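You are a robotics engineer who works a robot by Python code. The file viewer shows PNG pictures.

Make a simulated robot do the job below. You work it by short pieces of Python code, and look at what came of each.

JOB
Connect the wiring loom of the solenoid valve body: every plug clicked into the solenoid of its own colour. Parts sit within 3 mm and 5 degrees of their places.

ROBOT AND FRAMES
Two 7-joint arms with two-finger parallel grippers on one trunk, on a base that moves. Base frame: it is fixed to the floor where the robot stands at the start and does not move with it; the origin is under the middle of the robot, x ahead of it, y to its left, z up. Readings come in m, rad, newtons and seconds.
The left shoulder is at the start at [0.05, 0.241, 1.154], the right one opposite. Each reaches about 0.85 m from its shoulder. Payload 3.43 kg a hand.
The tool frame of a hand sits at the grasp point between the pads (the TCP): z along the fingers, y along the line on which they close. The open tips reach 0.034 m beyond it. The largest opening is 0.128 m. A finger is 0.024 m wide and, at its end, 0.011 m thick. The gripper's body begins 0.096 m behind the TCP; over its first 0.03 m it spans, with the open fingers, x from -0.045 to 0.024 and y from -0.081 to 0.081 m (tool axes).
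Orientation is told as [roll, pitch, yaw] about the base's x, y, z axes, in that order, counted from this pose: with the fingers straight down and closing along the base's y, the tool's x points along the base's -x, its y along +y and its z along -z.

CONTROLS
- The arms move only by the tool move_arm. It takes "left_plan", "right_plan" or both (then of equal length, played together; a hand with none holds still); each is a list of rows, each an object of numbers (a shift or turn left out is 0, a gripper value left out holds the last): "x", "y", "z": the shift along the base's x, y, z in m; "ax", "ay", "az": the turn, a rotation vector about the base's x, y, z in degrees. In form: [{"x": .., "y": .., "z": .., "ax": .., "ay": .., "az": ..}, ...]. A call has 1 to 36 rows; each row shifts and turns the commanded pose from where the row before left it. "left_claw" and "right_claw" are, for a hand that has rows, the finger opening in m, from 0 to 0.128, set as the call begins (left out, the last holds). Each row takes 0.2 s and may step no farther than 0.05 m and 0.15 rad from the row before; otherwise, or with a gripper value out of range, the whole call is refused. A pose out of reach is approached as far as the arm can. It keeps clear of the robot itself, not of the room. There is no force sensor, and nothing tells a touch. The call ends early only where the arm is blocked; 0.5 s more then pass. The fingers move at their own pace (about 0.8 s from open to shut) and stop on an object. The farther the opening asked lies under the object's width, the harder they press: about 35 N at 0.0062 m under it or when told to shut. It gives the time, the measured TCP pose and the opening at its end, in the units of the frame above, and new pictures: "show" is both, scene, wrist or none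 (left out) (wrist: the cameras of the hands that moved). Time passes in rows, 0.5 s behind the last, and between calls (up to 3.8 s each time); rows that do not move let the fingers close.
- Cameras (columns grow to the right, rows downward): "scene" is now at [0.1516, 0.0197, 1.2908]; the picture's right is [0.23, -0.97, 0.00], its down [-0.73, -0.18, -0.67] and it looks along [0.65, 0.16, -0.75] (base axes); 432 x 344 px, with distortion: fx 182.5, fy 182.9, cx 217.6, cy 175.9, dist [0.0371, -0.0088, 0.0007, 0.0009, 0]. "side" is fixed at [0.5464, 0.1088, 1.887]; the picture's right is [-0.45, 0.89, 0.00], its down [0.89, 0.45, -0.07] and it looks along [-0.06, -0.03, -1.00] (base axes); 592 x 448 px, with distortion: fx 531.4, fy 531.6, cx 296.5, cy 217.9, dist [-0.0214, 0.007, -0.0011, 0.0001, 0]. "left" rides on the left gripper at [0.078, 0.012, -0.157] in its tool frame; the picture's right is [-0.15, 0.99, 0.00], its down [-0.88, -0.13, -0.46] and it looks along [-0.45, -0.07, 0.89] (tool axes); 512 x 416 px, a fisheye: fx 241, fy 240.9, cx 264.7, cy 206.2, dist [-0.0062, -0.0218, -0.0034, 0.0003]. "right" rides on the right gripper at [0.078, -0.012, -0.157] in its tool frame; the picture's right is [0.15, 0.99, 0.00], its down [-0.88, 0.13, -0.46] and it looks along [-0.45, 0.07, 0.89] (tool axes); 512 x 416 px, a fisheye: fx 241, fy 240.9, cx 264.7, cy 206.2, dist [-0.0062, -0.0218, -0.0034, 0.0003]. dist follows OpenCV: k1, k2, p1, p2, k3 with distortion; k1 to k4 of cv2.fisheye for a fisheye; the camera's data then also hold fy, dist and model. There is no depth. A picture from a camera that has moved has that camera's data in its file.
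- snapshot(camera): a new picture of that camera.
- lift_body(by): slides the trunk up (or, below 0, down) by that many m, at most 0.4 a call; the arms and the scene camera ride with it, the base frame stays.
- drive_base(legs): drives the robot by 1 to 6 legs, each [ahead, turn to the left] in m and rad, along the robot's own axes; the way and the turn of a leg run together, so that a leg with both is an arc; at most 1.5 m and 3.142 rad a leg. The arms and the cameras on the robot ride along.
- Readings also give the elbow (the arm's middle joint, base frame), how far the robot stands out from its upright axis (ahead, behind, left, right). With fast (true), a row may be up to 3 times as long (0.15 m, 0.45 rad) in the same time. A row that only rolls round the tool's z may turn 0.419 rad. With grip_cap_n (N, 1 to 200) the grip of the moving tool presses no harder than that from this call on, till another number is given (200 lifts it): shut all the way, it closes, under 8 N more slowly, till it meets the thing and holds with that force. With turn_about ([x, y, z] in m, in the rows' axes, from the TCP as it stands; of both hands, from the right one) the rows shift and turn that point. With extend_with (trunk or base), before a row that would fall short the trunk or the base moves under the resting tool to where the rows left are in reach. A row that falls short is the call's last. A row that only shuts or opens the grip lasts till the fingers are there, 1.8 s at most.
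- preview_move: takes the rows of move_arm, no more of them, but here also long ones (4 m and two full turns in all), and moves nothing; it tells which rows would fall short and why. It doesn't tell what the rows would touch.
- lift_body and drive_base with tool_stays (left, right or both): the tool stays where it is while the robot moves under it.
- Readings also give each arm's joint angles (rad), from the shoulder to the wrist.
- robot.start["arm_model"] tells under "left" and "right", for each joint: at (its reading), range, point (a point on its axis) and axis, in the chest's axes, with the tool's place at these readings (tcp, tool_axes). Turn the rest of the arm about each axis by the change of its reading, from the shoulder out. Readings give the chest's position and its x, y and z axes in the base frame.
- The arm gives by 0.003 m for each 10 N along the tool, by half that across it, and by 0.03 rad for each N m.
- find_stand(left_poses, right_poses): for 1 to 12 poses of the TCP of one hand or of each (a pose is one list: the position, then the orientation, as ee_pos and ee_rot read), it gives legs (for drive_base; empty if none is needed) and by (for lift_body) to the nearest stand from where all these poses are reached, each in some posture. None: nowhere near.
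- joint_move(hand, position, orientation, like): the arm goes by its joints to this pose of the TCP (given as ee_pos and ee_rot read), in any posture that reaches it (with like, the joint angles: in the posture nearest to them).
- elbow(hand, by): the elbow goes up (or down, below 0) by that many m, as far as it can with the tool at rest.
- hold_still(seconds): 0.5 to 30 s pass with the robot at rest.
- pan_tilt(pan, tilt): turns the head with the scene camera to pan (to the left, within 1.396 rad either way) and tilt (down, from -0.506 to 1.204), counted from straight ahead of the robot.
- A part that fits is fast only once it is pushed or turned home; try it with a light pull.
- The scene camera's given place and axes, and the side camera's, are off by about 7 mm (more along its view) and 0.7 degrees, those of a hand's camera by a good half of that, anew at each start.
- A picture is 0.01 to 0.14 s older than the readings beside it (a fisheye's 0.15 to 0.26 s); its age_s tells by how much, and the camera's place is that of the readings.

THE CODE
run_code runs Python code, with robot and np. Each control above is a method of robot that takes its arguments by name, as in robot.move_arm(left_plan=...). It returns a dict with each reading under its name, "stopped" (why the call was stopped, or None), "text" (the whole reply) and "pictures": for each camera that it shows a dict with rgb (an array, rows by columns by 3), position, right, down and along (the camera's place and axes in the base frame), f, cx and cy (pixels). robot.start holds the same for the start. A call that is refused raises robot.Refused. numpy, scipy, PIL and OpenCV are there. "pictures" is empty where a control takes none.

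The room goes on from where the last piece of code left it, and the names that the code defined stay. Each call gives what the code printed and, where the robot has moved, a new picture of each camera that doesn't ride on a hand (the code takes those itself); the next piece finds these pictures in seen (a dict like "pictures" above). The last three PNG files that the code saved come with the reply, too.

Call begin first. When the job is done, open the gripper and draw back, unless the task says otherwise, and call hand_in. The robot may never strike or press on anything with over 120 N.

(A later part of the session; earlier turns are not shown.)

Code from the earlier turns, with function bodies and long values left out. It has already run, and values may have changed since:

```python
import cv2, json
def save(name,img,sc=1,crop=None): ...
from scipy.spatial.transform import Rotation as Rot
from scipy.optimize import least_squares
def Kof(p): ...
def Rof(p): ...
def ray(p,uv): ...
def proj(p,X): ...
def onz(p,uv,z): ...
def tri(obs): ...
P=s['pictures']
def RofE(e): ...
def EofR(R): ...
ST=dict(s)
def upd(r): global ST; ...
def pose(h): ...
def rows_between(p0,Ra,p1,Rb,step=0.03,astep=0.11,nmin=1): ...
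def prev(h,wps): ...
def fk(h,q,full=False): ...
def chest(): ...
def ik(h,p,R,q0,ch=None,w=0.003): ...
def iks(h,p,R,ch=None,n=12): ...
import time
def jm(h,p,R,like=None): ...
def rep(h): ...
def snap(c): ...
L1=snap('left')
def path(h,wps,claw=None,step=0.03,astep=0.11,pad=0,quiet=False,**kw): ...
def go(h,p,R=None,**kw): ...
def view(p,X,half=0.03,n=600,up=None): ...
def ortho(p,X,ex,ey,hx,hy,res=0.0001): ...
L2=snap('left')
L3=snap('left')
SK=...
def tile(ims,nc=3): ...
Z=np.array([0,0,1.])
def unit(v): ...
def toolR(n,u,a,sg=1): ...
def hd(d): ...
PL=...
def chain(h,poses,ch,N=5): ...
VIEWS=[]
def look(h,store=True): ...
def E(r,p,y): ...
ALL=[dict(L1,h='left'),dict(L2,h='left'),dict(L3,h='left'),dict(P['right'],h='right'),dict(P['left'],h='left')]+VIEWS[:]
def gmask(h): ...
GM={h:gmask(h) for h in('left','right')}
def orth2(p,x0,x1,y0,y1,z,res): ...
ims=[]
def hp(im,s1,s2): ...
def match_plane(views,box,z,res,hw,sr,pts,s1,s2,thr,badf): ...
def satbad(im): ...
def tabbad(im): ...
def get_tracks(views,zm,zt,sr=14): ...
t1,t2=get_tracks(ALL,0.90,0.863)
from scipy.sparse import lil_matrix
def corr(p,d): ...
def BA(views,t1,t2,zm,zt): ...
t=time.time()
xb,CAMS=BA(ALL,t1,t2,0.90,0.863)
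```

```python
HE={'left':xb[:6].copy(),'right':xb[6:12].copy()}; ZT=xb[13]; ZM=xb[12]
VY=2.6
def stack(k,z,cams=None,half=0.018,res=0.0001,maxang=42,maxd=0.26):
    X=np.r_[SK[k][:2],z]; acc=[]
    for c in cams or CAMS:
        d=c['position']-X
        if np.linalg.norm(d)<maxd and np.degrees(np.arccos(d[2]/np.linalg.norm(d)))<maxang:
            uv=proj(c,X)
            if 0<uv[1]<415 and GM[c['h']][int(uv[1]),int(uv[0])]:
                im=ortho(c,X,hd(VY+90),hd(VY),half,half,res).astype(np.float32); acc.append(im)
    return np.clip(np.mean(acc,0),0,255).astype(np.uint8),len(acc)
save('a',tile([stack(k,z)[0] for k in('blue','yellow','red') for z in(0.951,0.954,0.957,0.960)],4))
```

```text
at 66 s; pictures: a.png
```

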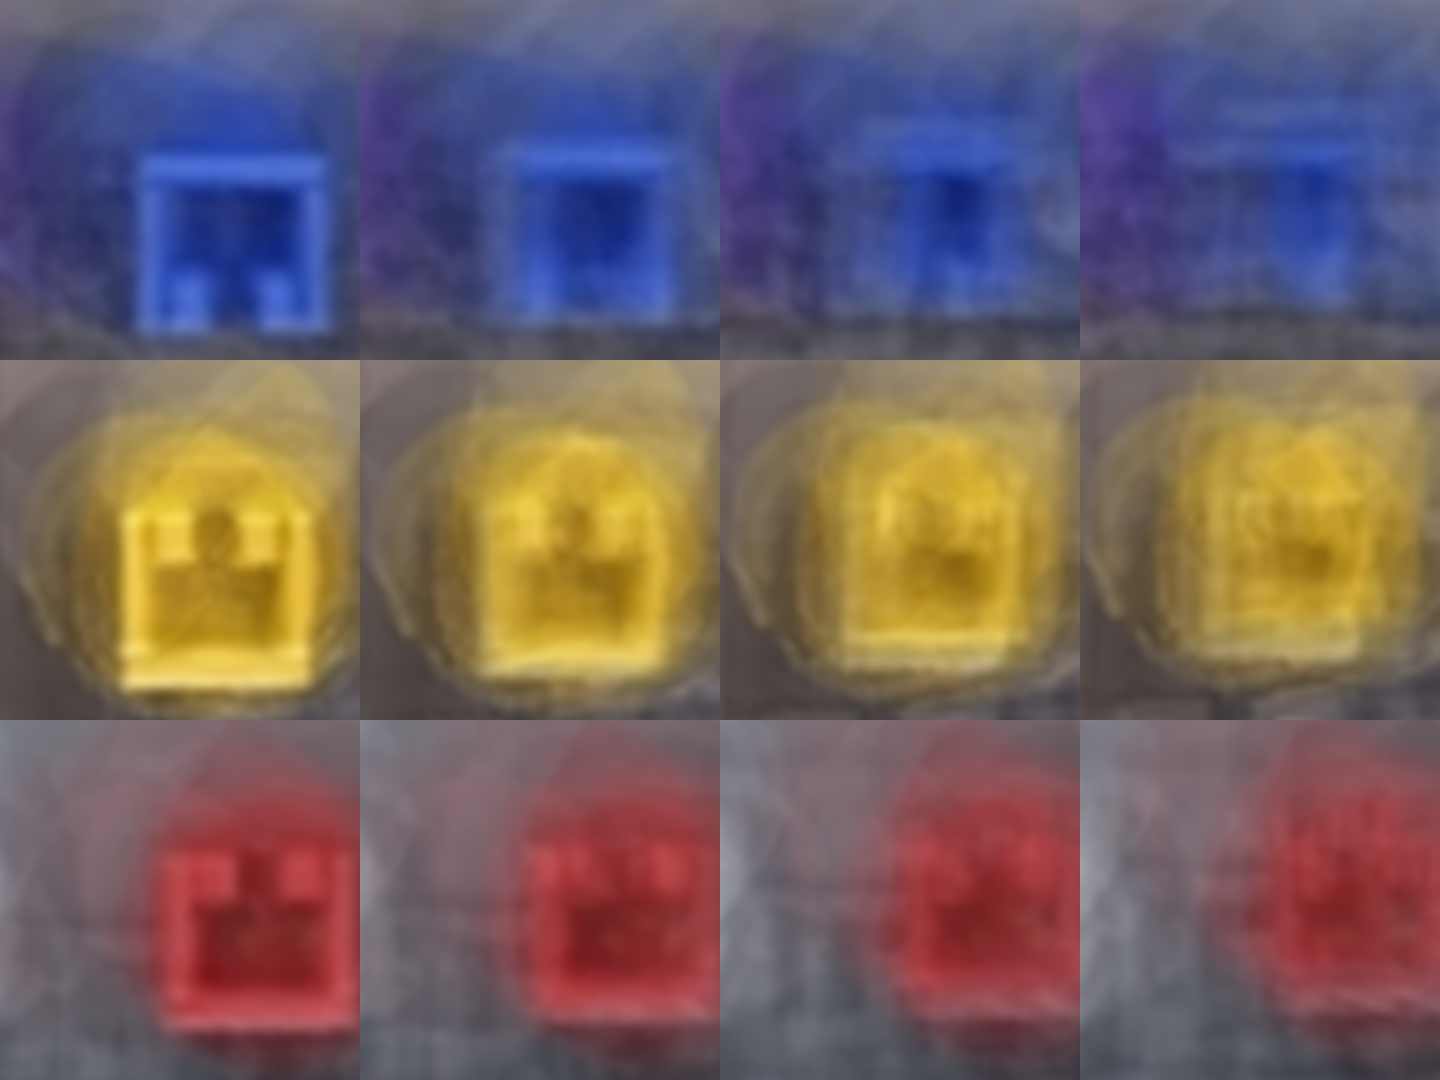

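```python
sb=np.array(SK['blue'][:2])+(0.0063*hd(VY)+0.0053*hd(VY+90))[:2]
for i,k in enumerate(['green','red','white','blue','purple','yellow']):
    SK[k]=np.r_[sb+(3-i)*0.047*hd(VY+90)[:2],0.951]
save('a',tile([stack(k,z,maxang=50)[0] for k in('blue','white','red') for z in(0.948,0.9495,0.951,0.9525)],4))
def grid(im,half,res=0.0001,step=0.002):
    im=im.copy(); n=im.shape[0]
    for g in np.arange(-half,half+1e-9,step):
        i=int(round(g/res+n/2))
        for g2 in np.arange(-half,half+1e-9,step):
            j=int(round(g2/res+n/2)); cv2.circle(im,(i,j),3 if abs(g)<1e-6 and abs(g2)<1e-6 else 1,(0,0,0) if abs(g*1e3)%10>0.1 and abs(g2*1e3)%10>0.1 else (0,255,255),-1)
    return im
save('b',tile([grid(stack(k,0.951,half=0.014,res=0.00006,maxang=48)[0],0.014,0.00006) for k in SK],3))
```

```text
at 66 s; pictures: a.png, b.png
```

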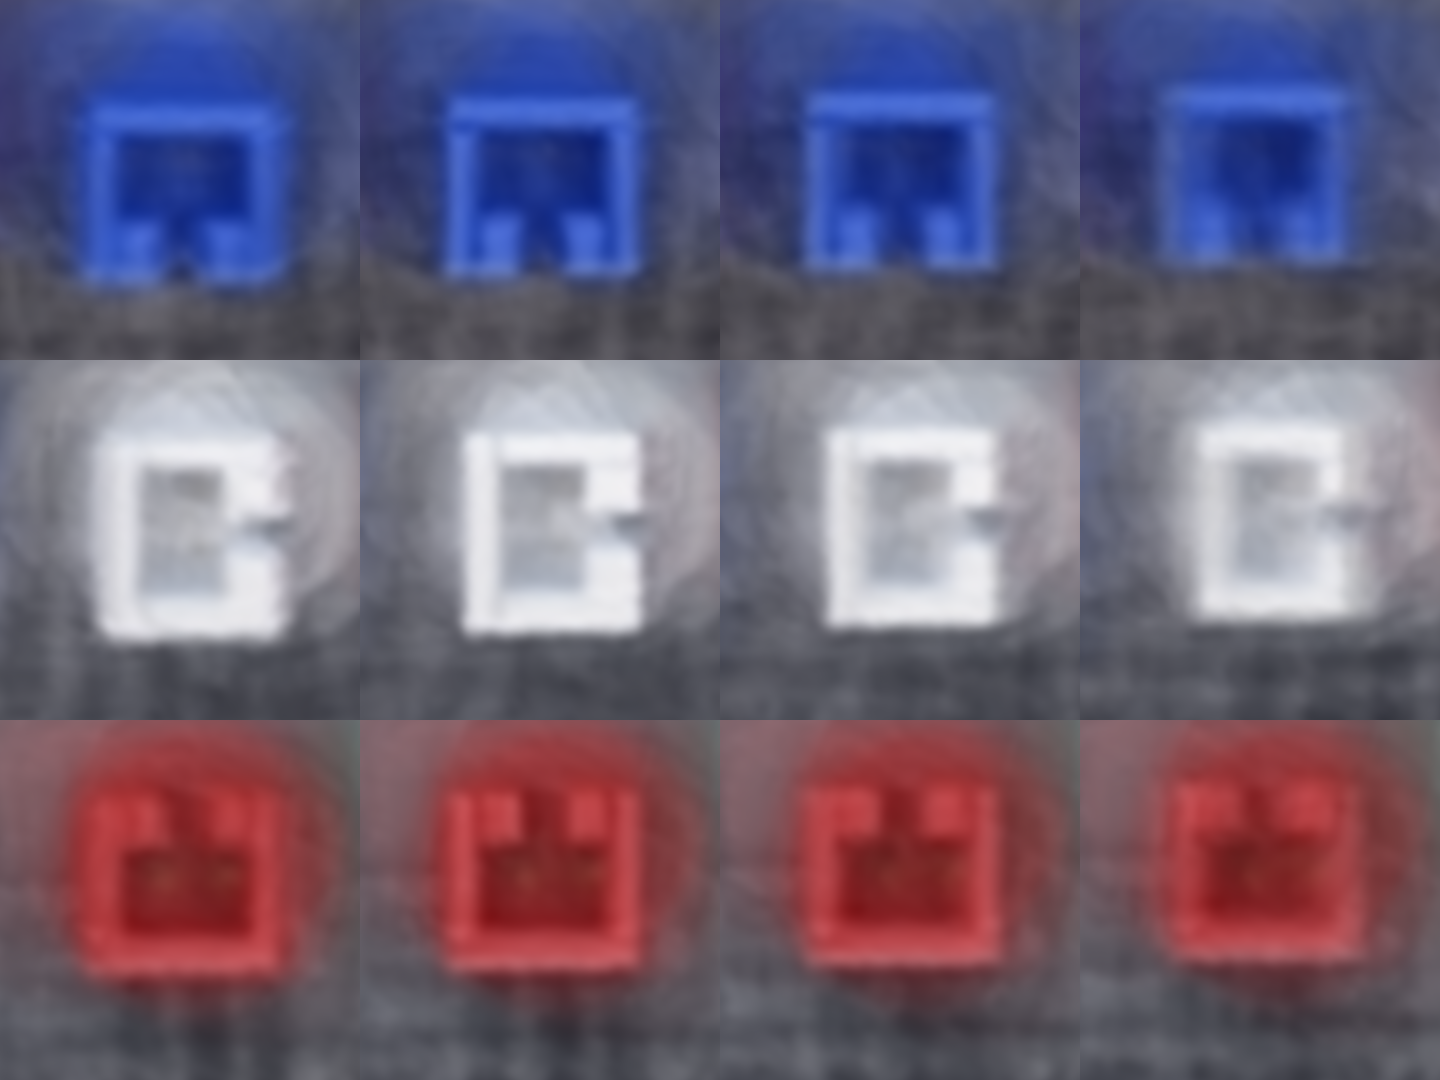

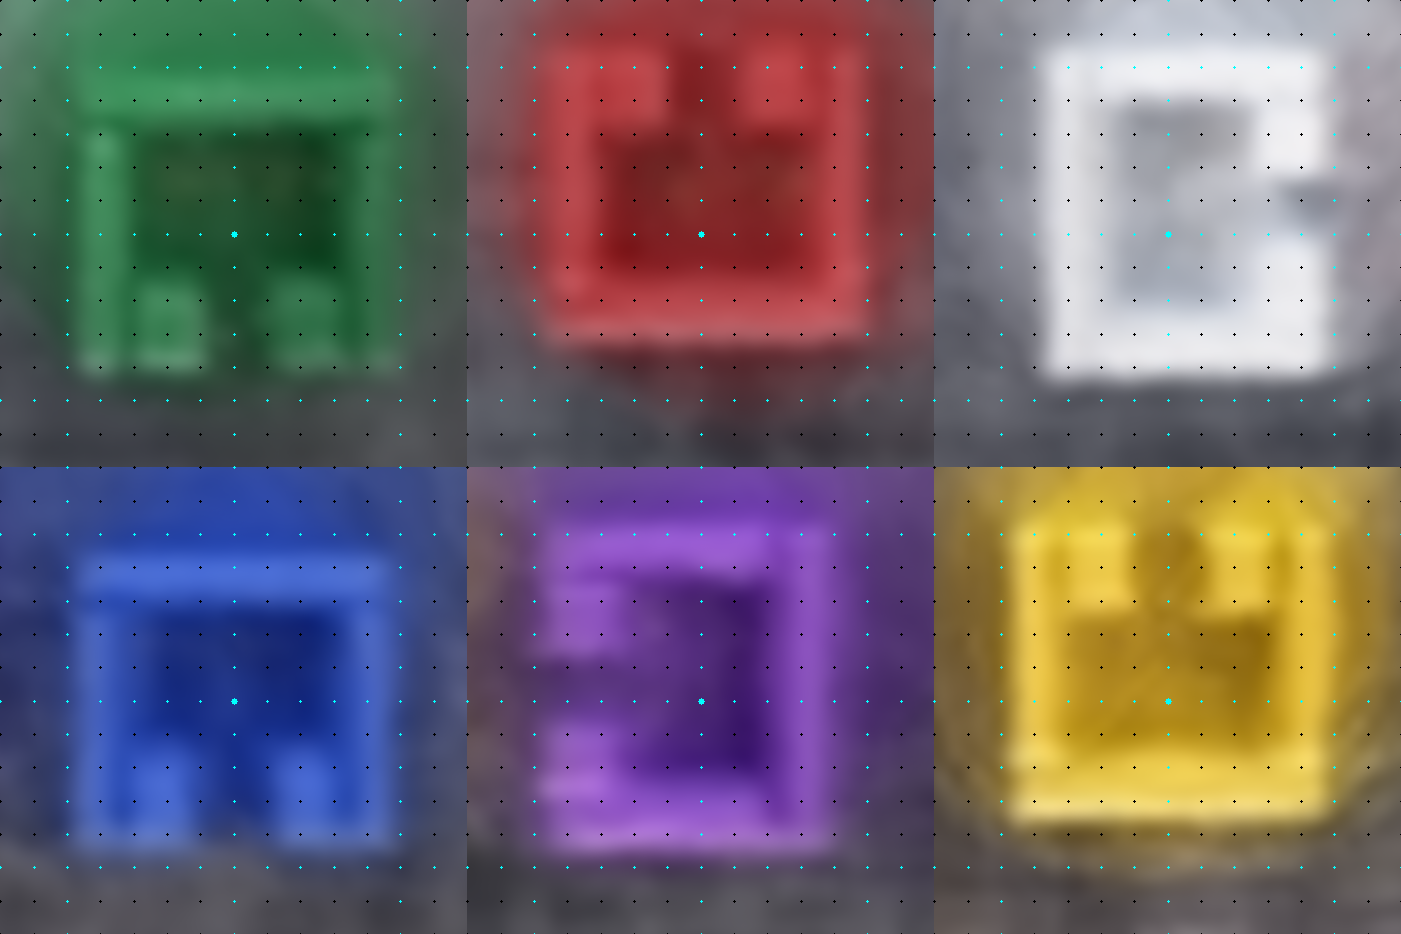

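```python
VY=2.8
mid=(SK['white']+SK['blue'])/2-0.0007*hd(VY)+0.00015*hd(VY+90)
COL=['green','red','white','blue','purple','yellow']
for i,k in enumerate(COL):
    SK[k]=mid+(2.5-i)*0.047*hd(VY+90); SK[k][2]=0.950
KEY={'green':VY,'red':180+VY,'white':90+VY,'blue':VY,'purple':VY-90,'yellow':180+VY}
print(SK)
CMD={h:pose(h) for h in('left','right')}
def path(h,wps,claw=None,step=0.03,astep=0.11,pad=1,quiet=False,check=True,**kw):
    p,R=CMD[h]; rows=[]
    for p1,R1 in wps:
        if R1 is None: R1=R
        rows+=rows_between(p,R,p1,R1,step,astep); p,R=np.array(p1,float),R1
    if check and len(rows)<=36 and len(rows)>2:
        t=robot.preview_move(**{h+'_plan':rows})['text']
        if 'every row is in reach' not in t: raise RuntimeError(t)
    rows+=[dict(x=0.)]*pad
    for i in range(0,len(rows),36):
        a={h+'_plan':rows[i:i+36]}
        if claw is not None and i==0: a[h+'_claw']=float(claw)
        r=upd(robot.move_arm(**a,**kw))
        if r.get('stopped'): break
    pm,Rm=pose(h); e=(pm-p)*1e3; ea=np.degrees(Rot.from_matrix(Rm@R.T).as_rotvec())
    CMD[h]=(p,R)
    if not quiet: rep(h); print('  err mm',e.round(1),'deg',ea.round(2))
    if r.get('stopped') or np.linalg.norm(e)>12 or np.linalg.norm(ea)>4:
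        print(r['text']); CMD[h]=(pm,Rm); raise RuntimeError('off path')
    return r
def jm(h,p,R,like=None):
    kw=dict(hand=h,position=[float(x) for x in p],orientation=[float(x) for x in EofR(R)])
    if like is not None: kw['like']=[float(x) for x in like]
    r=upd(robot.joint_move(**kw)); rep(h); CMD[h]=(np.array(p,float),R); return r
def look(h,store=True):
    r=upd(robot.snapshot(camera=h)); p=dict(r['pictures'][h]); p['h']=h
    p['tcp'],p['Rt']=pose(h); p['w']=ST[h+'_width']; p['cmd']=CMD[h]
    p=corr(p,HE[h])
    if store: VIEWS.append(p)
    return p
c,d=PL['white']; c=np.array(c); Ra=toolR(hd(d),Z,45)
go('left',c-0.07*Ra[:,2]+[0,0,0.01],Ra,claw=0.05)
vl=look('left'); save('a',vl,2); save('b',view(vl,c,0.03,800))
```

```text
{'green': array([0.6757, 0.2327, 0.95  ]), 'red': array([0.678 , 0.1858, 0.95  ]), 'white': array([0.6803, 0.1388, 0.95  ]), 'blue': array([0.6826, 0.0919, 0.95  ]), 'purple': array([0.6849, 0.045 , 0.95  ]), 'yellow': array([ 0.6872, -0.002 ,  0.95  ])}
left [0.5017, 0.3128, 0.9312] [-0.001, 0.788, -1.079] w 0.0497 q [1.845, 0.206, -2.135, 1.518, 1.93, -1.887, 0.035] t 68.6
  err mm [ 2.5 -0.5 -0.3] deg [0.11 0.11 0.22]
at 69 s; pictures: scene, side, a.png, b.png
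```

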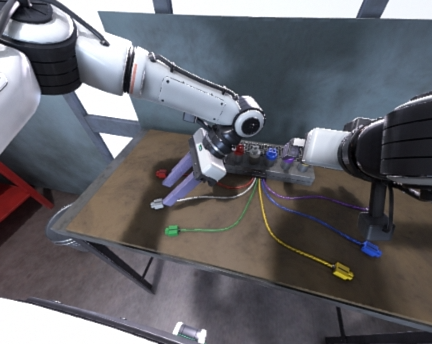

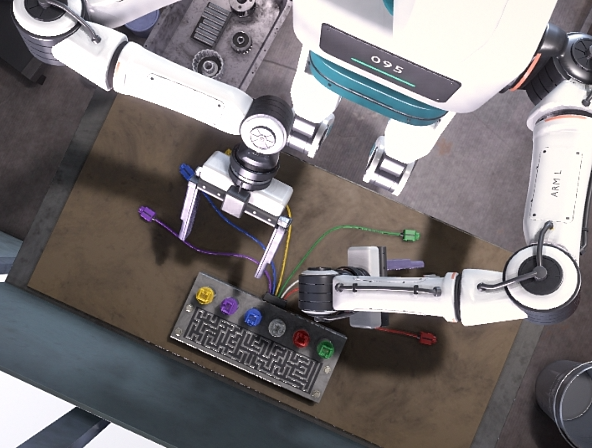

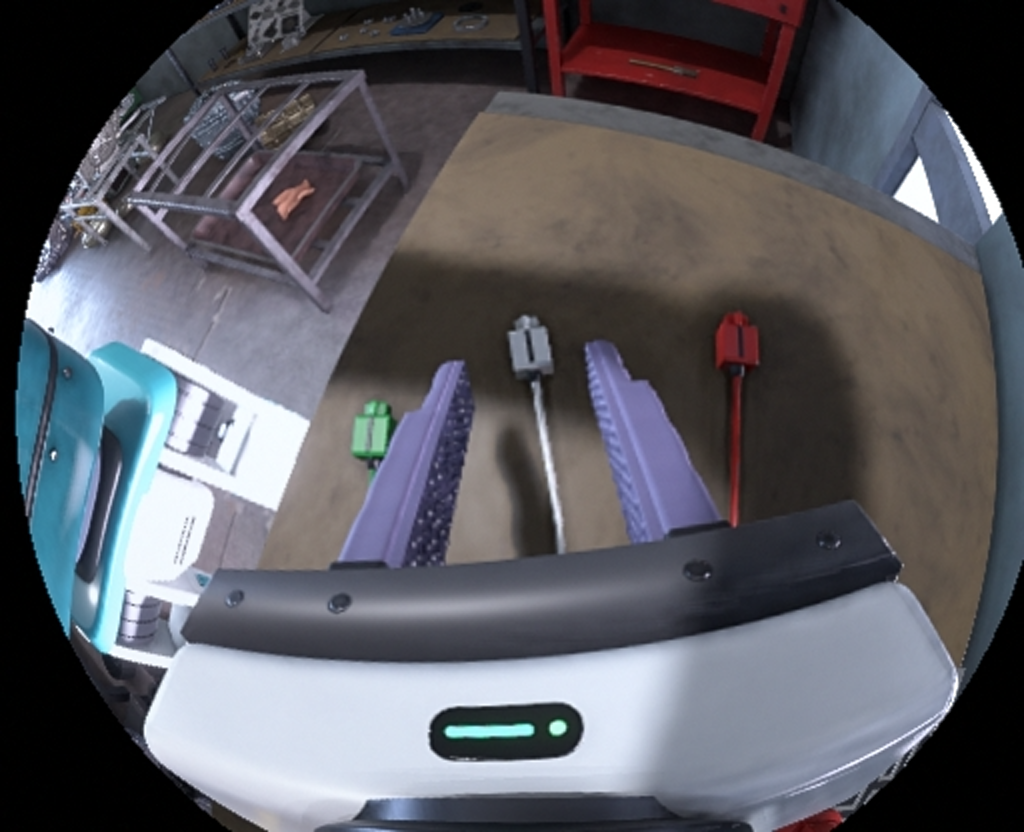

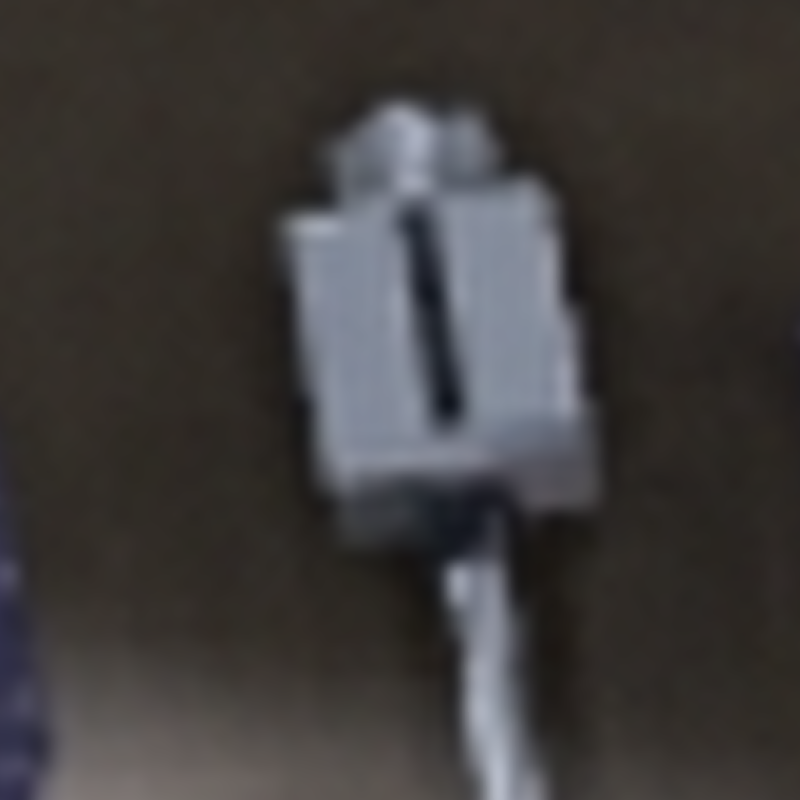

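```python
go('right',[0.62,-0.186,1.0],E(0,-40,0),claw=0.05)
go('right',[0.70,-0.186,0.925],E(0,-50,0)); v1=look('right')
go('right',[0.64,-0.186,0.925],E(0,-55,0)); v2=look('right')
go('right',[0.68,-0.19,0.92],E(0,-8,0)); v3=look('right')
cp=np.array(PL['purple'][0])
save('a',tile([view(v,cp,0.025,650) for v in(v1,v2,v3)]+[cv2.resize(v2['rgb'],(650,650))],2))
```

```text
right [0.6216, -0.188, 1.0026] [-0.002, -0.7, 0.011] w 0.0503 q [1.902, 1.276, -1.833, 2.227, -2.075, 1.185, -2.047] t 70.6
  err mm [ 1.6 -2.   2.6] deg [-0.09 -0.11  0.56]
right [0.699, -0.1868, 0.9256] [-0.003, -0.874, 0.008] w 0.0503 q [1.625, 1.133, -1.897, 2.011, -2.555, 0.909, -1.799] t 71.9
  err mm [-1.  -0.8  0.6] deg [-0.11 -0.08  0.33]
right [0.6386, -0.1854, 0.9268] [-0.002, -0.961, 0.009] w 0.0503 q [1.539, 1.286, -1.897, 2.262, -2.824, 0.99, -1.646] t 72.8
  err mm [-1.4  0.6  1.8] deg [-0.07 -0.06  0.42]
right [0.6801, -0.1896, 0.9211] [0.005, -0.14, 0.004] w 0.0503 q [1.702, 0.848, -1.801, 1.456, -1.55, 1.339, -2.503] t 74.9
  err mm [0.1 0.4 1.1] deg [ 0.28 -0.02  0.27]
at 75 s; pictures: scene, side, a.png
```

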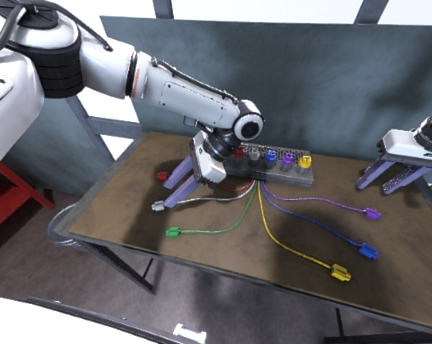

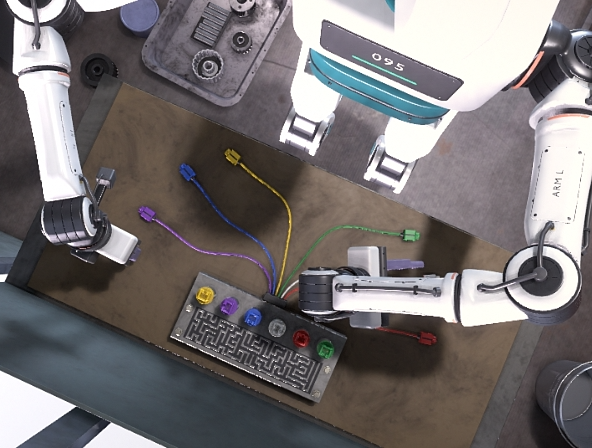

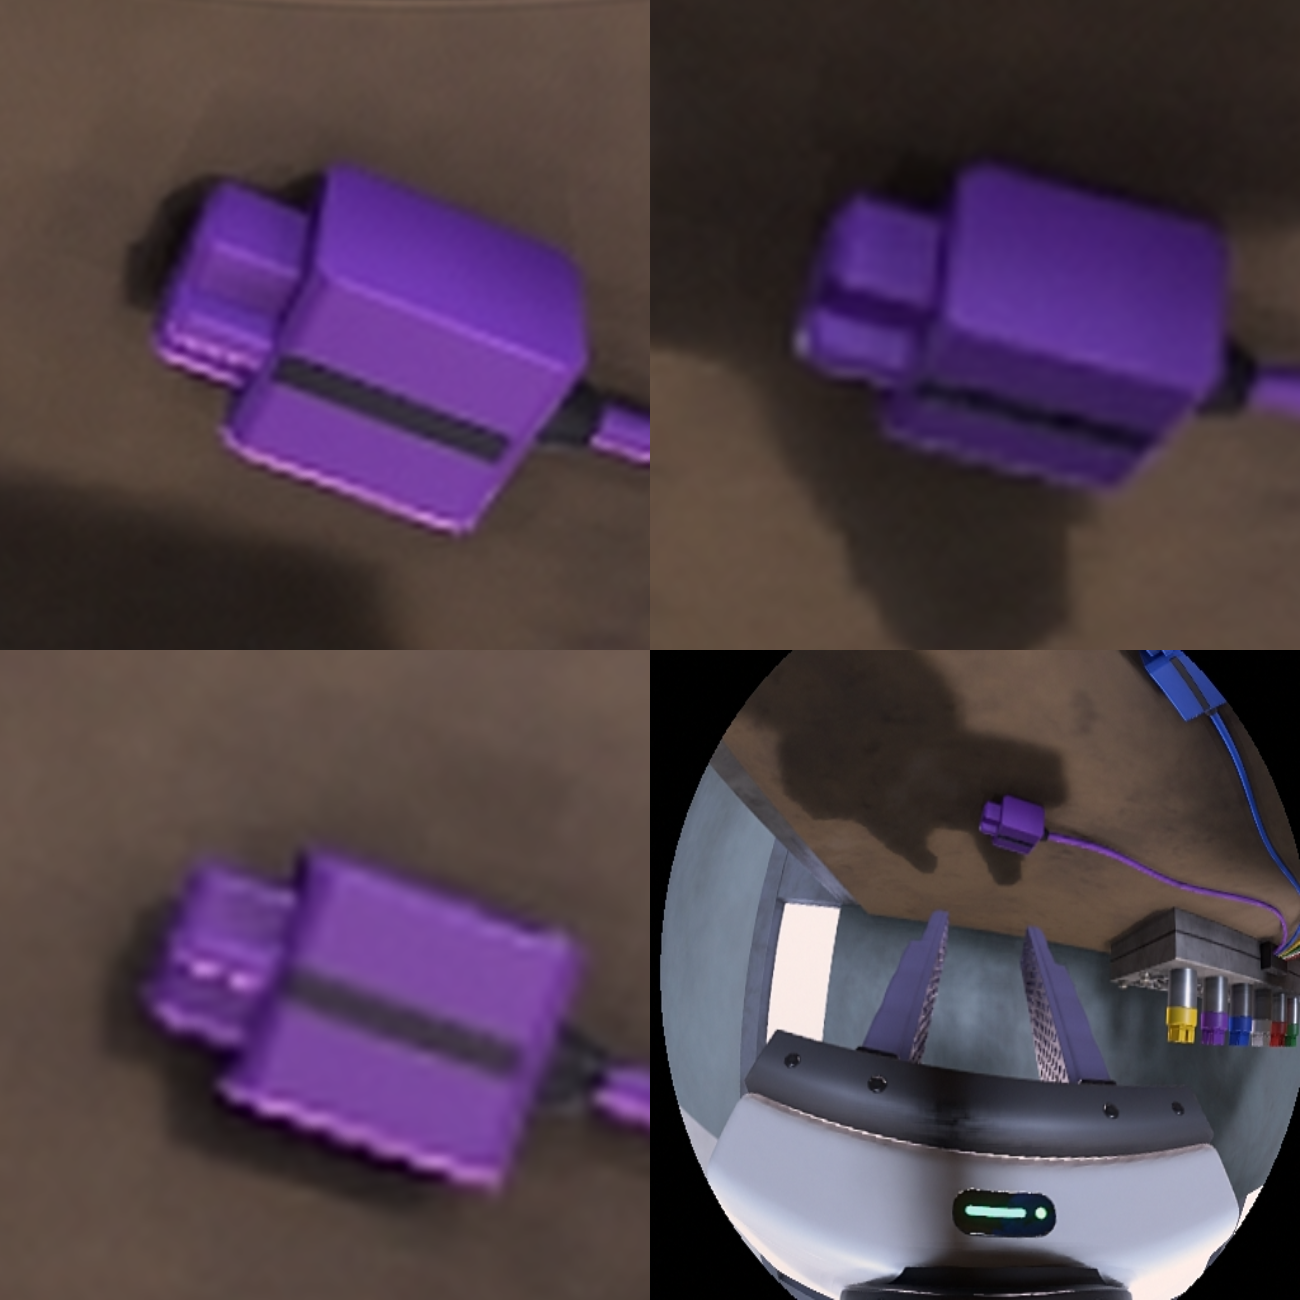

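```python
from scipy.ndimage import map_coordinates
import itertools
DIM=dict(L=20,W=20,H=16,nl=8,nw=12,nh=8,rw=2.5,rh=2.5)
def plug_boxes(D=None):
    D=D or DIM; L,W,H=D['L']/2,D['W']/2,D['H']/2
    return np.array([[[-L,-W,-H],[L,W,H]],[[L,-D['nw']/2,-D['nh']/2],[L+D['nl'],D['nw']/2,D['nh']/2]],[[L,-D['rw']/2,D['nh']/2],[L+D['nl'],D['rw']/2,D['nh']/2+D['rh']]],[[-L+1.5,-1.25,H],[L-1.5,1.25,H+0.05]]])*1e-3
# socket frame: same axes as a seated plug (n down, w, u key), origin at rim centre
SOCKB=np.array([[[0,-9.5,-7.5],[10,9.5,-4.5]],[[0,-9.5,-4.5],[10,-6.5,9.8]],[[0,6.5,-4.5],[10,9.5,9.8]],[[0,-6.5,4.5],[10,-1.9,9.8]],[[0,1.9,4.5],[10,6.5,9.8]]])*1e-3
def frame(n,u): n=unit(n);u=unit(u-n*(n@u)); return np.array([n,np.cross(u,n),u]).T
def sockF(k): return np.array(SK[k]),frame(-Z,hd(KEY[k]))
def finger_boxes(w): return np.array([[[-0.012,w/2,-0.09],[0.012,w/2+0.011,0.034]],[[-0.012,-w/2-0.011,-0.09],[0.012,-w/2,0.034]]])
def box_samples(B,N=8,m=0.12):
    Pp=[];Dd=[];ts=np.linspace(m,1-m,N)
    for b in B:
        for ax in range(3):
            o=[i for i in range(3) if i!=ax]
            for i,j in itertools.product((0,1),(0,1)):
                q=np.zeros((N,3)); q[:,o[0]]=b[i,o[0]];q[:,o[1]]=b[j,o[1]];q[:,ax]=b[0,ax]+ts*(b[1,ax]-b[0,ax])
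                Pp.append(q); Dd.append(np.tile(np.eye(3)[ax]*(b[1,ax]-b[0,ax]),(N,1)))
    return np.vstack(Pp),np.vstack(Dd)
def visible(X,cam,objs,shr=0.00005):
    vis=np.ones(len(X),bool)
    for B,o,R in objs:
        x=(X-o)@R; c=(cam-o)@R; d=c-x; d[np.abs(d)<1e-12]=1e-12
        for b in B:
            if (b[1]-b[0]).min()<2.5*shr: continue
            t0=(b[0]+shr-x)/d;t1=(b[1]-shr-x)/d
            a=np.minimum(t0,t1).max(1);z=np.maximum(t0,t1).min(1)
            vis&=~((a<z)&(z>0)&(a<1))
    return vis
def vbasis(p,X,up=None):
    z=unit(X-p['position']); d=-np.array(up,float) if up is not None else np.array(p['down'])
    x=unit(np.cross(d,z)); return x,np.cross(z,x),z
def to_view(p,X,Q,half,n,up=None):
    x,y,z=vbasis(p,X,up); d=Q-p['position']; q=d*(np.linalg.norm(X-p['position'])/(d@z))[:,None]
    return np.c_[q@x,q@y]*n/(2*half)+(n-1)/2
def from_view(p,X,ij,half,n,up=None):
    x,y,z=vbasis(p,X,up); g=(np.array(ij,float)-(n-1)/2)*2*half/n
    return proj(p,X+g[0]*x+g[1]*y)
def overlay(p,X,objs,half=0.025,n=600,up=None,gain=1,cols=((0,255,255),(255,255,0),(255,128,0),(255,0,255))):
    X=np.array(X,float); im=view(p,X,half,n,up)
    if gain!=1: im=(255*(im/255.)**(1/gain)).astype(np.uint8)
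    for (B,o,R),c in zip(objs,itertools.cycle(cols)):
        Q,Dd=box_samples(B,24,0.0); Q=o+Q@R.T; Q=Q[visible(Q,p['position'],objs)]
        for a in to_view(p,X,Q,half,n,up): cv2.circle(im,(int(round(a[0])),int(round(a[1]))),1,c,-1)
    return im
def edge_meas(p,Q,Dw,sr):
    if 'fl' not in p: p['fl']=np.sqrt(p['rgb'].astype(np.float32)/255)*255
    uv=proj(p,Q); t=proj(p,Q+Dw/np.linalg.norm(Dw,axis=1)[:,None]*1e-4)-uv; t/=np.linalg.norm(t,axis=1)[:,None]; nr=np.c_[-t[:,1],t[:,0]]
    ss=np.arange(-sr-0.5,sr+0.51,0.25); prof=0
    for dt in(-0.8,0,0.8):
        G=uv[:,None]+ss[None,:,None]*nr[:,None]+dt*t[:,None]
        prof=prof+np.stack([map_coordinates(p['fl'][...,c],[G[...,1],G[...,0]],order=1,mode='nearest') for c in range(3)],-1)/3
    g=np.linalg.norm(prof[:,4:]-prof[:,:-4],axis=-1); s2=ss[2:-2]
    i=(g*np.exp(-0.5*(s2/(sr*0.9))**2)).argmax(1); r=np.arange(len(Q))
    for _ in range(3):
        i=np.clip(i,1,len(s2)-2); i=i+np.stack([g[r,i-1],g[r,i],g[r,i+1]]).argmax(0)-1
    ok=(i>0)&(i<len(s2)-1); gm=g[r,i]
    ww=np.maximum(g-0.6*gm[:,None],0)*(np.abs(s2[None]-s2[i][:,None])<1.01); off=(ww*s2).sum(1)/np.maximum(ww.sum(1),1e-9)
    return uv+nr*off[:,None],nr,np.clip((gm-5)/25,0,1)*ok
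def edge_fit(model,x0,prior,srs=(3,2,1.5,1.5,1,1),sig=0.35):
    "model(x) -> list of (view, (B,o,R), occluders)"
    x0=np.array(x0,float); x=x0.copy(); prior=np.array(prior,float)
    for sr in srs:
        M=[]
        for p,(B,o,R),occ in model(x):
            Q,Dd=box_samples(B); Qw=o+Q@R.T; ln=np.linalg.norm(Dd,axis=1)
            v=visible(Qw,p['position'],[(B,o,R)]+occ)&(ln>0.002)
            m,nr,w=edge_meas(p,Qw[v],Dd[v]@R.T,sr); M.append((v,m,nr,w*np.sqrt(np.minimum(ln[v]/0.015,1))))
        def f(x):
            out=[]
            for (p,(B,o,R),occ),(v,m,nr,w) in zip(model(x),M):
                Q,_=box_samples(B); e=((proj(p,o+Q[v]@R.T)-m)*nr).sum(1)/sig/max(1,sr/1.5)
                out.append(0.6*w*np.sign(e)*np.sqrt(2*np.log1p(e*e/2)))
            return np.concatenate(out+[(x-x0)/prior])
        r=least_squares(f,x,x_scale=prior,max_nfev=15); x=r.x
    return x,np.sqrt(np.diag(np.linalg.inv(r.jac.T@r.jac)))
def lying(x,H=None): return np.array([x[0],x[1],ZT+(H or DIM['H'])/2e3]),frame(hd(x[2]),Z)
ks=['L','W','H','nl','nw','nh','rh']
def model(x):
    D=dict(DIM,**dict(zip(ks,x[3:10]))); o,R=lying(x,D['H'])
    return [(v,(plug_boxes(D),o+x[10+3*i:13+3*i],R),[]) for i,v in enumerate((v1,v2,v3))]
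x0=[0.6075,-0.1835,-99]+[DIM[k] for k in ks]+[0]*9
save('b',tile([overlay(v,cp,[ob],0.025,500) for v,ob,_ in model(np.array(x0))],3))
x,sd_=edge_fit(model,x0,[0.01,0.01,10]+[2]*7+[0.0007]*9,srs=(8,6,4,3,2,1.5,1.5,1)); print(x,sd_)
save('a',tile([overlay(v,cp,[ob],0.025,500) for v,ob,_ in model(x)],3))
```

```text
[  0.6066  -0.1796 -97.788   21.8276  19.5629  14.6679   7.7282  12.3829   7.7582   5.0934   0.0002   0.0004   0.       0.0003  -0.0003   0.0008  -0.0005
   0.       0.    ] [0.0005 0.0004 0.2424 0.1214 0.1555 0.1597 0.0824 0.2162 0.2475 0.2243 0.0005 0.0004 0.0004 0.0005 0.0004 0.0004 0.0005 0.0004 0.0006]
at 75 s; pictures: b.png, a.png
```

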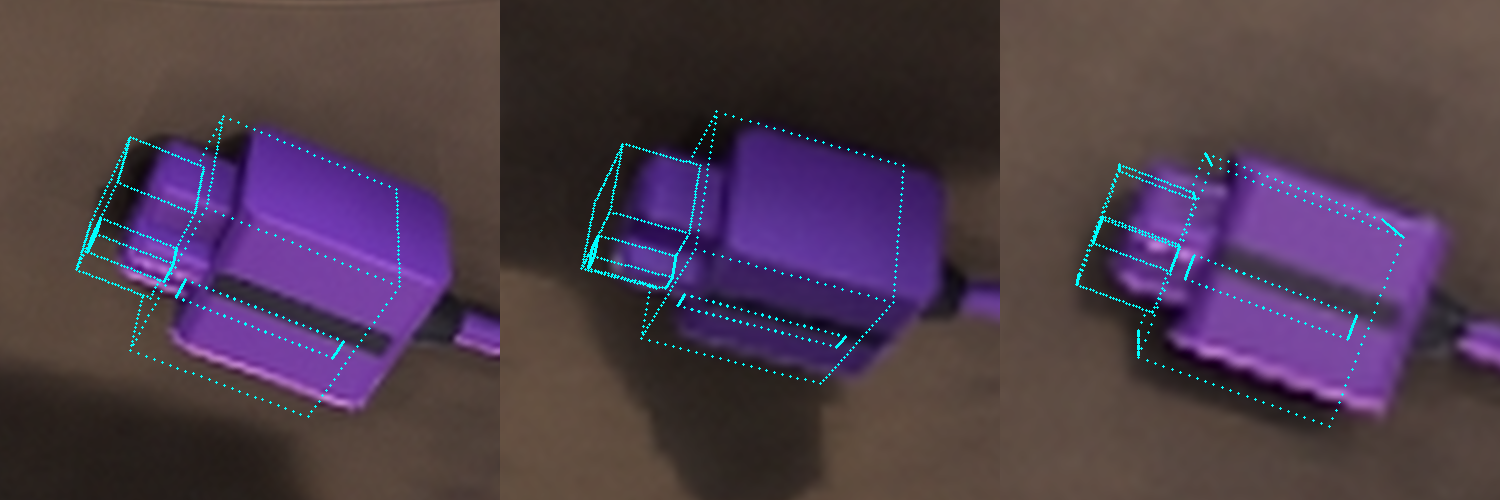

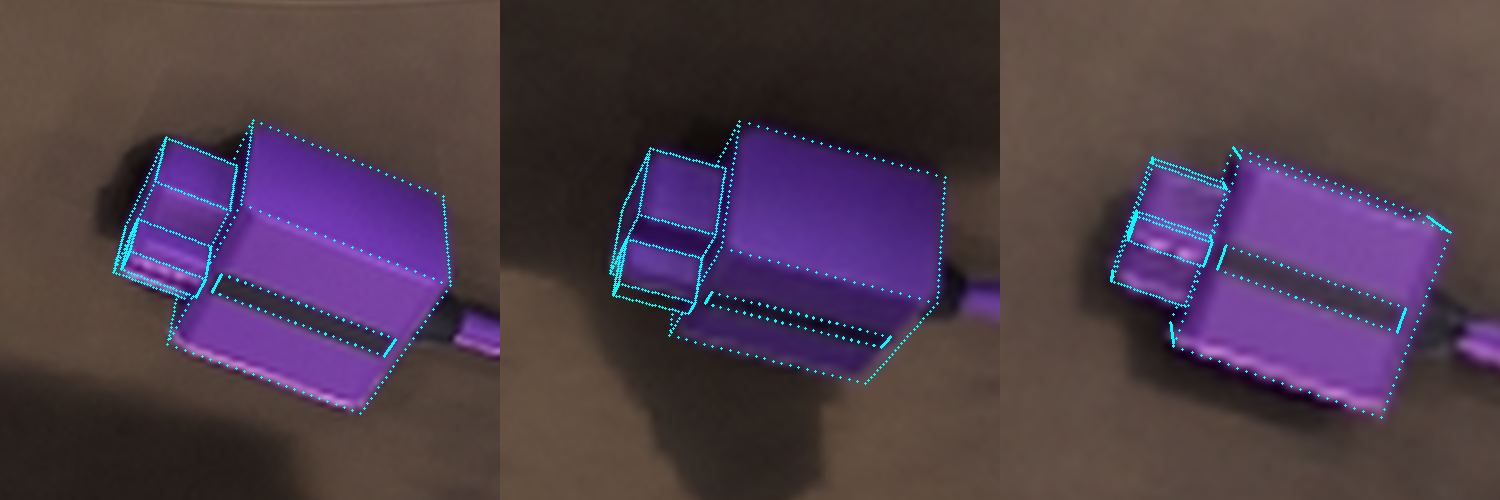

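```python
DIM.update(L=22,W=19.8,H=15,nl=7.9,nw=12.2,nh=8,rh=4.8)
PB=plug_boxes()
POOL=CAMS+VIEWS[26:]
def usable(v,X):
    uv=proj(v,X)
    return 12<uv[1]<400 and 12<uv[0]<500 and GM[v['h']][int(uv[1]),int(uv[0])]>0 and unit(X-v['position'])@v['along']>0.6
def fit_lying(x0,vs,srs=(5,4,3,2,1.5,1.5,1)):
    def model(x):
        o,R=lying(x); return [(v,(PB,o+x[3+3*i:6+3*i],R),[]) for i,v in enumerate(vs)]
    x,sd_=edge_fit(model,list(x0)+[0]*3*len(vs),[0.01,0.01,10]+[0.0007]*3*len(vs),srs=srs)
    return x[:3],[overlay(v,ob[1],[ob],0.025,330,gain=1.4) for v,ob,_ in model(x)]
LY={};ims=[]
init={'white':(0.479,0.360,118),'red':(0.582,0.402,102),'green':(0.420,0.288,114),'yellow':(0.437,-0.084,-112),'blue':(0.502,-0.149,-118),'purple':(0.6066,-0.1796,-97.8)}
for k in init:
    X=lying(init[k])[0]
    vs=sorted([v for v in POOL if usable(v,X) and v['position'][2]>1.03],key=lambda v:np.linalg.norm(v['position']-X))[:2]
    if k=='white': vs=[vl,CAMS[1]]
    LY[k],im=fit_lying(init[k],vs); ims+=im; print(k,LY[k])
save('a',tile(ims,4))
tp,Rt=vl['tcp'],vl['Rt']
save('b',overlay(vl,tp+Rt@[0,0,0.01],[(finger_boxes(vl['w']),tp,Rt)],0.05,900))
```

```text
white [  0.4772   0.361  120.156 ]
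red [  0.5792   0.4019 104.2611]
green [  0.4173   0.287  109.5789]
yellow [   0.4356   -0.0821 -102.3297]
blue [   0.502    -0.1486 -112.4212]
purple [  0.6069  -0.1791 -97.4263]
at 75 s; pictures: a.png, b.png
```

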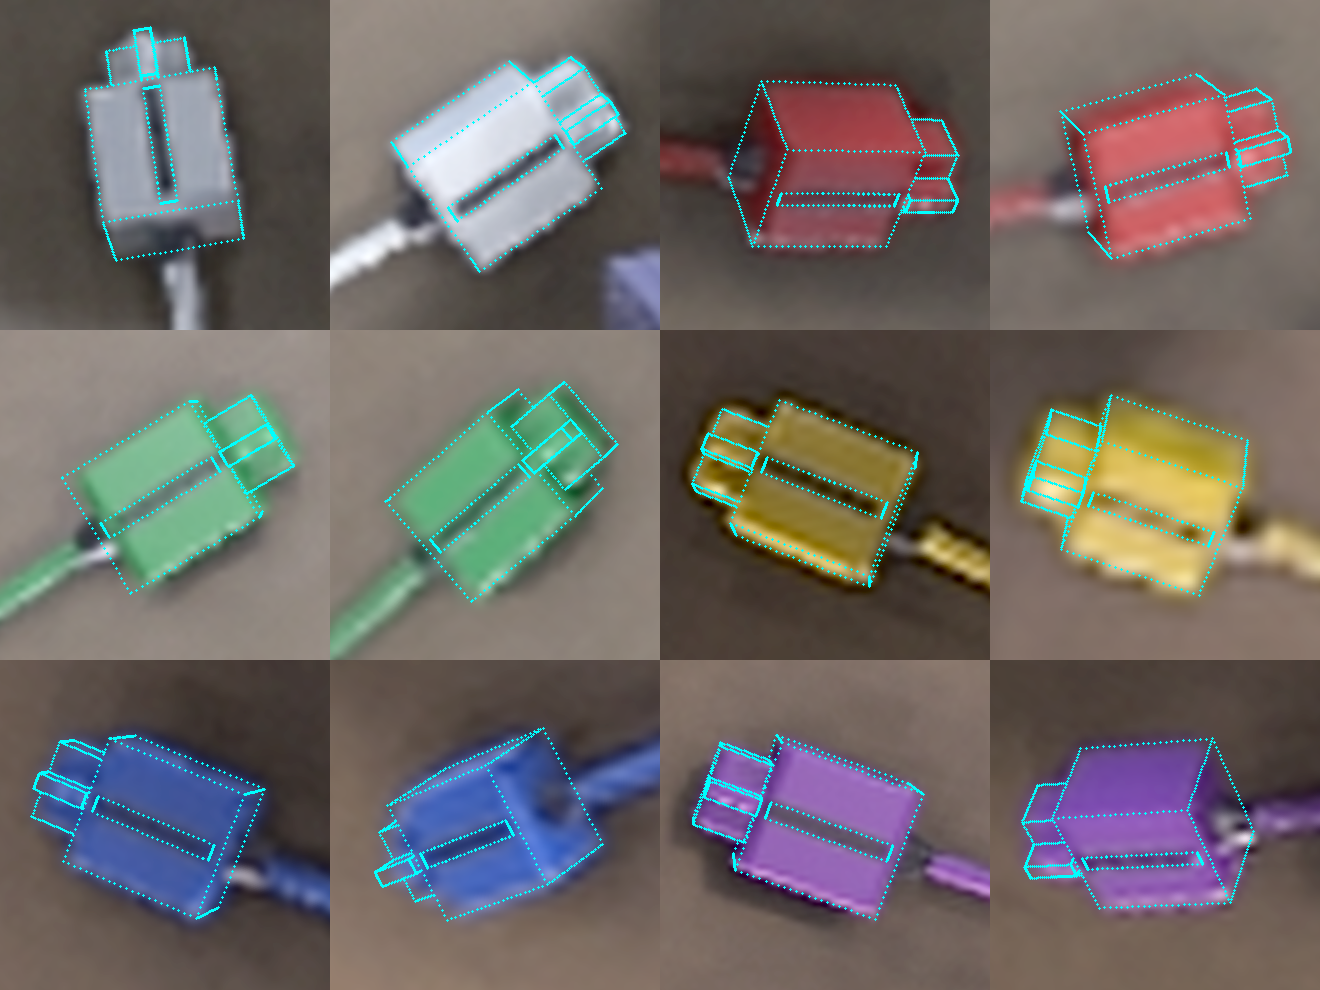

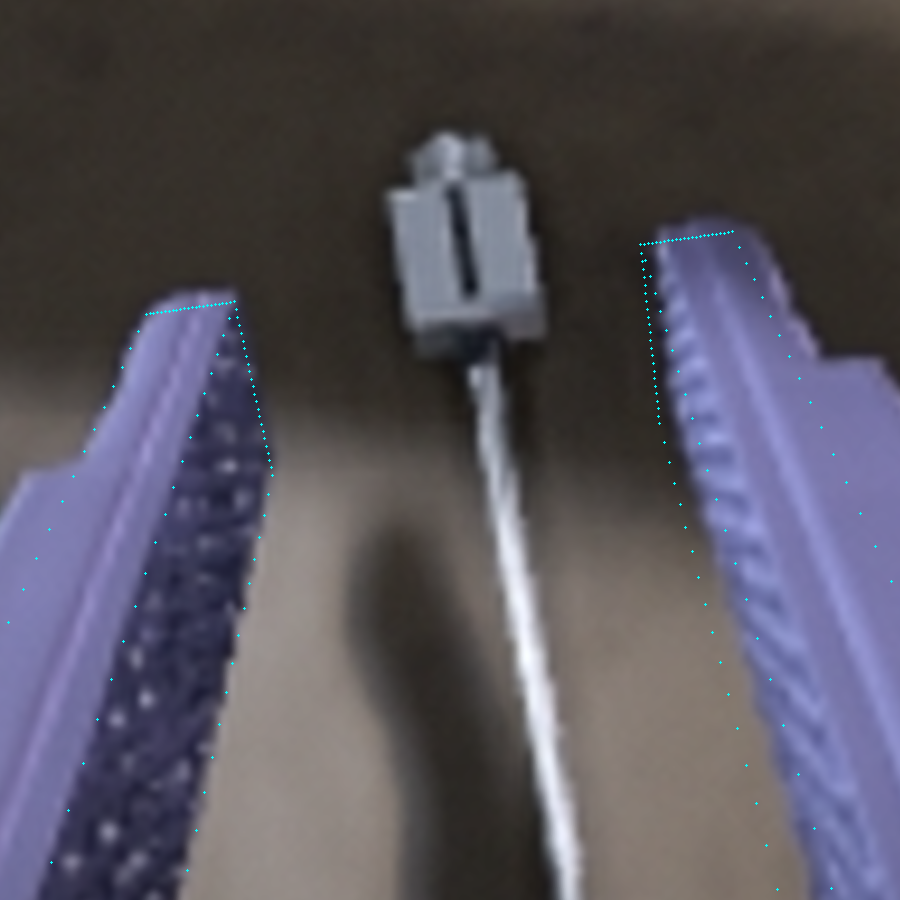

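```python
CT={}
for h in('left','right'):
    vs=[v for v in VIEWS[:26] if v['h']==h]; vs=[corr(v,HE[h]) for v in vs]
    t_=np.array([v['Rt'].T@(v['position']-v['tcp']) for v in vs]); R_=Rot.from_matrix([v['Rt'].T@Rof(v) for v in vs])
    CT[h]=(t_.mean(0),R_.mean().as_matrix()); print(h,CT[h][0],t_.std(0))
def setcam(p,tcp,Rt):
    t_,R_=CT[p['h']]; p['tcp']=tcp;p['Rt']=Rt;p['position']=tcp+Rt@t_; p['right'],p['down'],p['along']=(Rt@R_).T; return p
def look(h,store=True):
    r=upd(robot.snapshot(camera=h)); p=dict(r['pictures'][h]); p['h']=h
    p['ee']=pose(h); p['w']=ST[h+'_width']; p['cmd']=CMD[h]; p['q']=ST[h+'_joint angles']
    p=corr(p,HE[h]); t_,R_=CT[h]; R1=Rof(p)@R_.T; p1=p['position']-R1@t_; p['pic']=(p1,R1)
    setcam(p,(p1+p['ee'][0])/2,Rot.from_matrix([R1,p['ee'][1]]).mean().as_matrix())
    if store: VIEWS.append(p)
    return p
def grasp_pose(o,R,a,nc,uc,sg=1):
    n,u=R[:,0],R[:,2]; Rt=toolR(n,u,a,sg); return o+nc*n+uc*u-0.034*Rt[:,2],Rt
def inhand(v,o,R): return v['Rt'].T@(o-v['tcp']),v['Rt'].T@R
A=48; NC=0.0012; UC=0.0035
o,R=lying(LY['white']); gp,gR=grasp_pose(o,R,A,NC,UC)
go('left',gp-0.02*gR[:,2]+[0,0,0.003],gR,claw=0.04,pad=2)
v=look('left'); xl,ims=fit_lying(LY['white'],[v]); print(xl,LY['white'],(v['tcp']-v['cmd'][0])*1e3)
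save('a',overlay(v,o,[(PB,*lying(xl)),(finger_boxes(v['w']),v['tcp'],v['Rt'])],0.04,800,gain=1.4))
```

```text
left [ 0.0798  0.0117 -0.1555] [0.0007 0.0008 0.0007]
right [ 0.0759 -0.0113 -0.1556] [0.0006 0.0007 0.0006]
left [0.4998, 0.3285, 0.9102] [-0.003, 0.839, -1.047] w 0.0397 q [1.791, 0.202, -2.178, 1.478, 1.911, -1.887, 0.038] t 75.7
  err mm [ 3.   1.1 -1.7] deg [ 0.    0.14 -0.02]
[  0.4776   0.3612 120.0764] [  0.4772   0.361  120.156 ] [ 2.3965  1.3042 -0.8574]
at 76 s; pictures: scene, side, a.png
```

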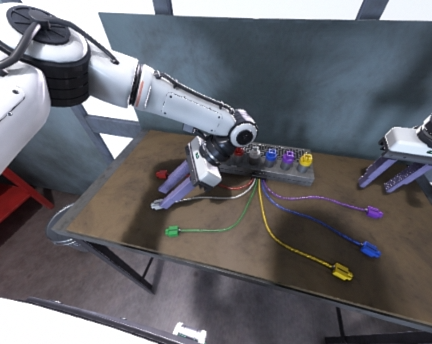

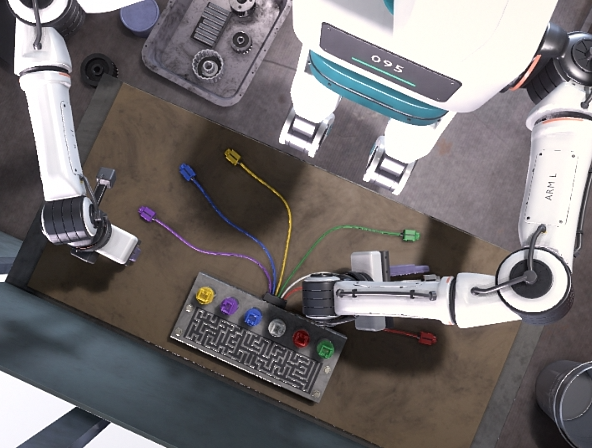

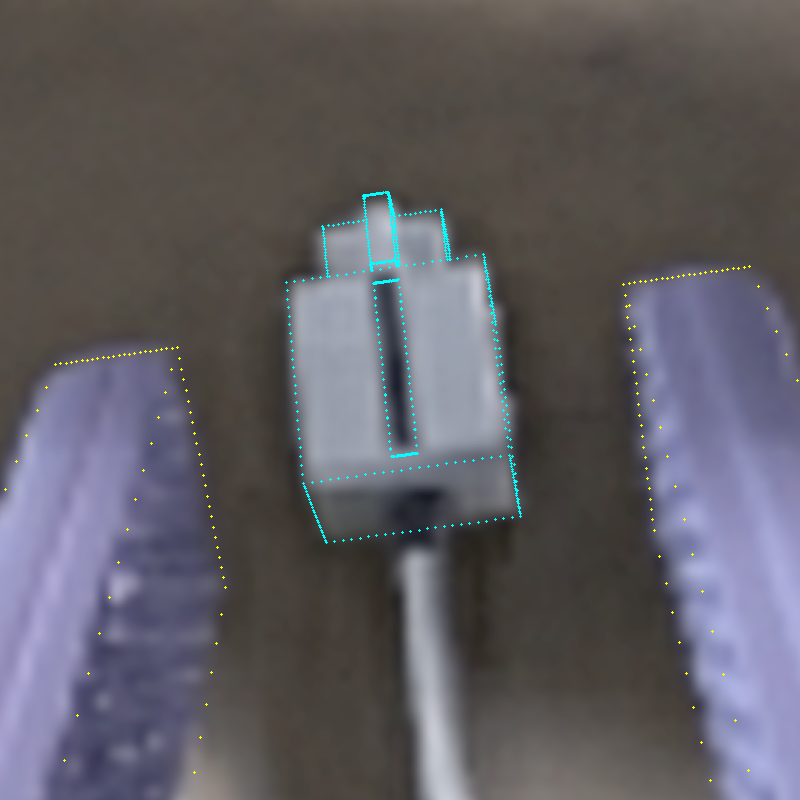

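```python
def rebase(v,rot=0.5):
    h=v['h']; R=CMD[h][1]; R=Rot.from_rotvec(rot*Rot.from_matrix(v['Rt']@R.T).as_rotvec()).as_matrix()@R
    CMD[h]=(v['tcp'].copy(),R)
def grip(h,w,n=6,**kw):
    r=upd(robot.move_arm(**{h+'_plan':[dict(x=0.)]*n,h+'_claw':float(w)},**kw)); print(h,'width',ST[h+'_width']); return r
rebase(v)
o,R=lying(xl); gp,gR=grasp_pose(o,R,A,NC,UC)
go('left',gp,gR,step=0.008,pad=2)
v=look('left'); xl,ims=fit_lying(xl,[v]); print(xl,(v['tcp']-v['cmd'][0])*1e3)
o,R=lying(xl); print('tip centre in plug frame mm',R.T@(v['tcp']+0.034*v['Rt'][:,2]-o)*1e3)
save('a',overlay(v,o,[(PB,*lying(xl)),(finger_boxes(v['w']),v['tcp'],v['Rt'])],0.04,800,gain=1.4))
```

```text
left [0.4902, 0.3381, 0.8975] [-0.001, 0.839, -1.047] w 0.0397 q [1.773, 0.236, -2.194, 1.532, 1.887, -1.854, 0.065] t 76.7
  err mm [ 0.5 -2.3  1.9] deg [ 0.04  0.07 -0.02]
[  0.477    0.3609 119.9497] [-0.0791 -1.6912  2.367 ]
tip centre in plug frame mm [-0.3238  0.2457  5.8897]
at 77 s; pictures: scene, side, a.png
```

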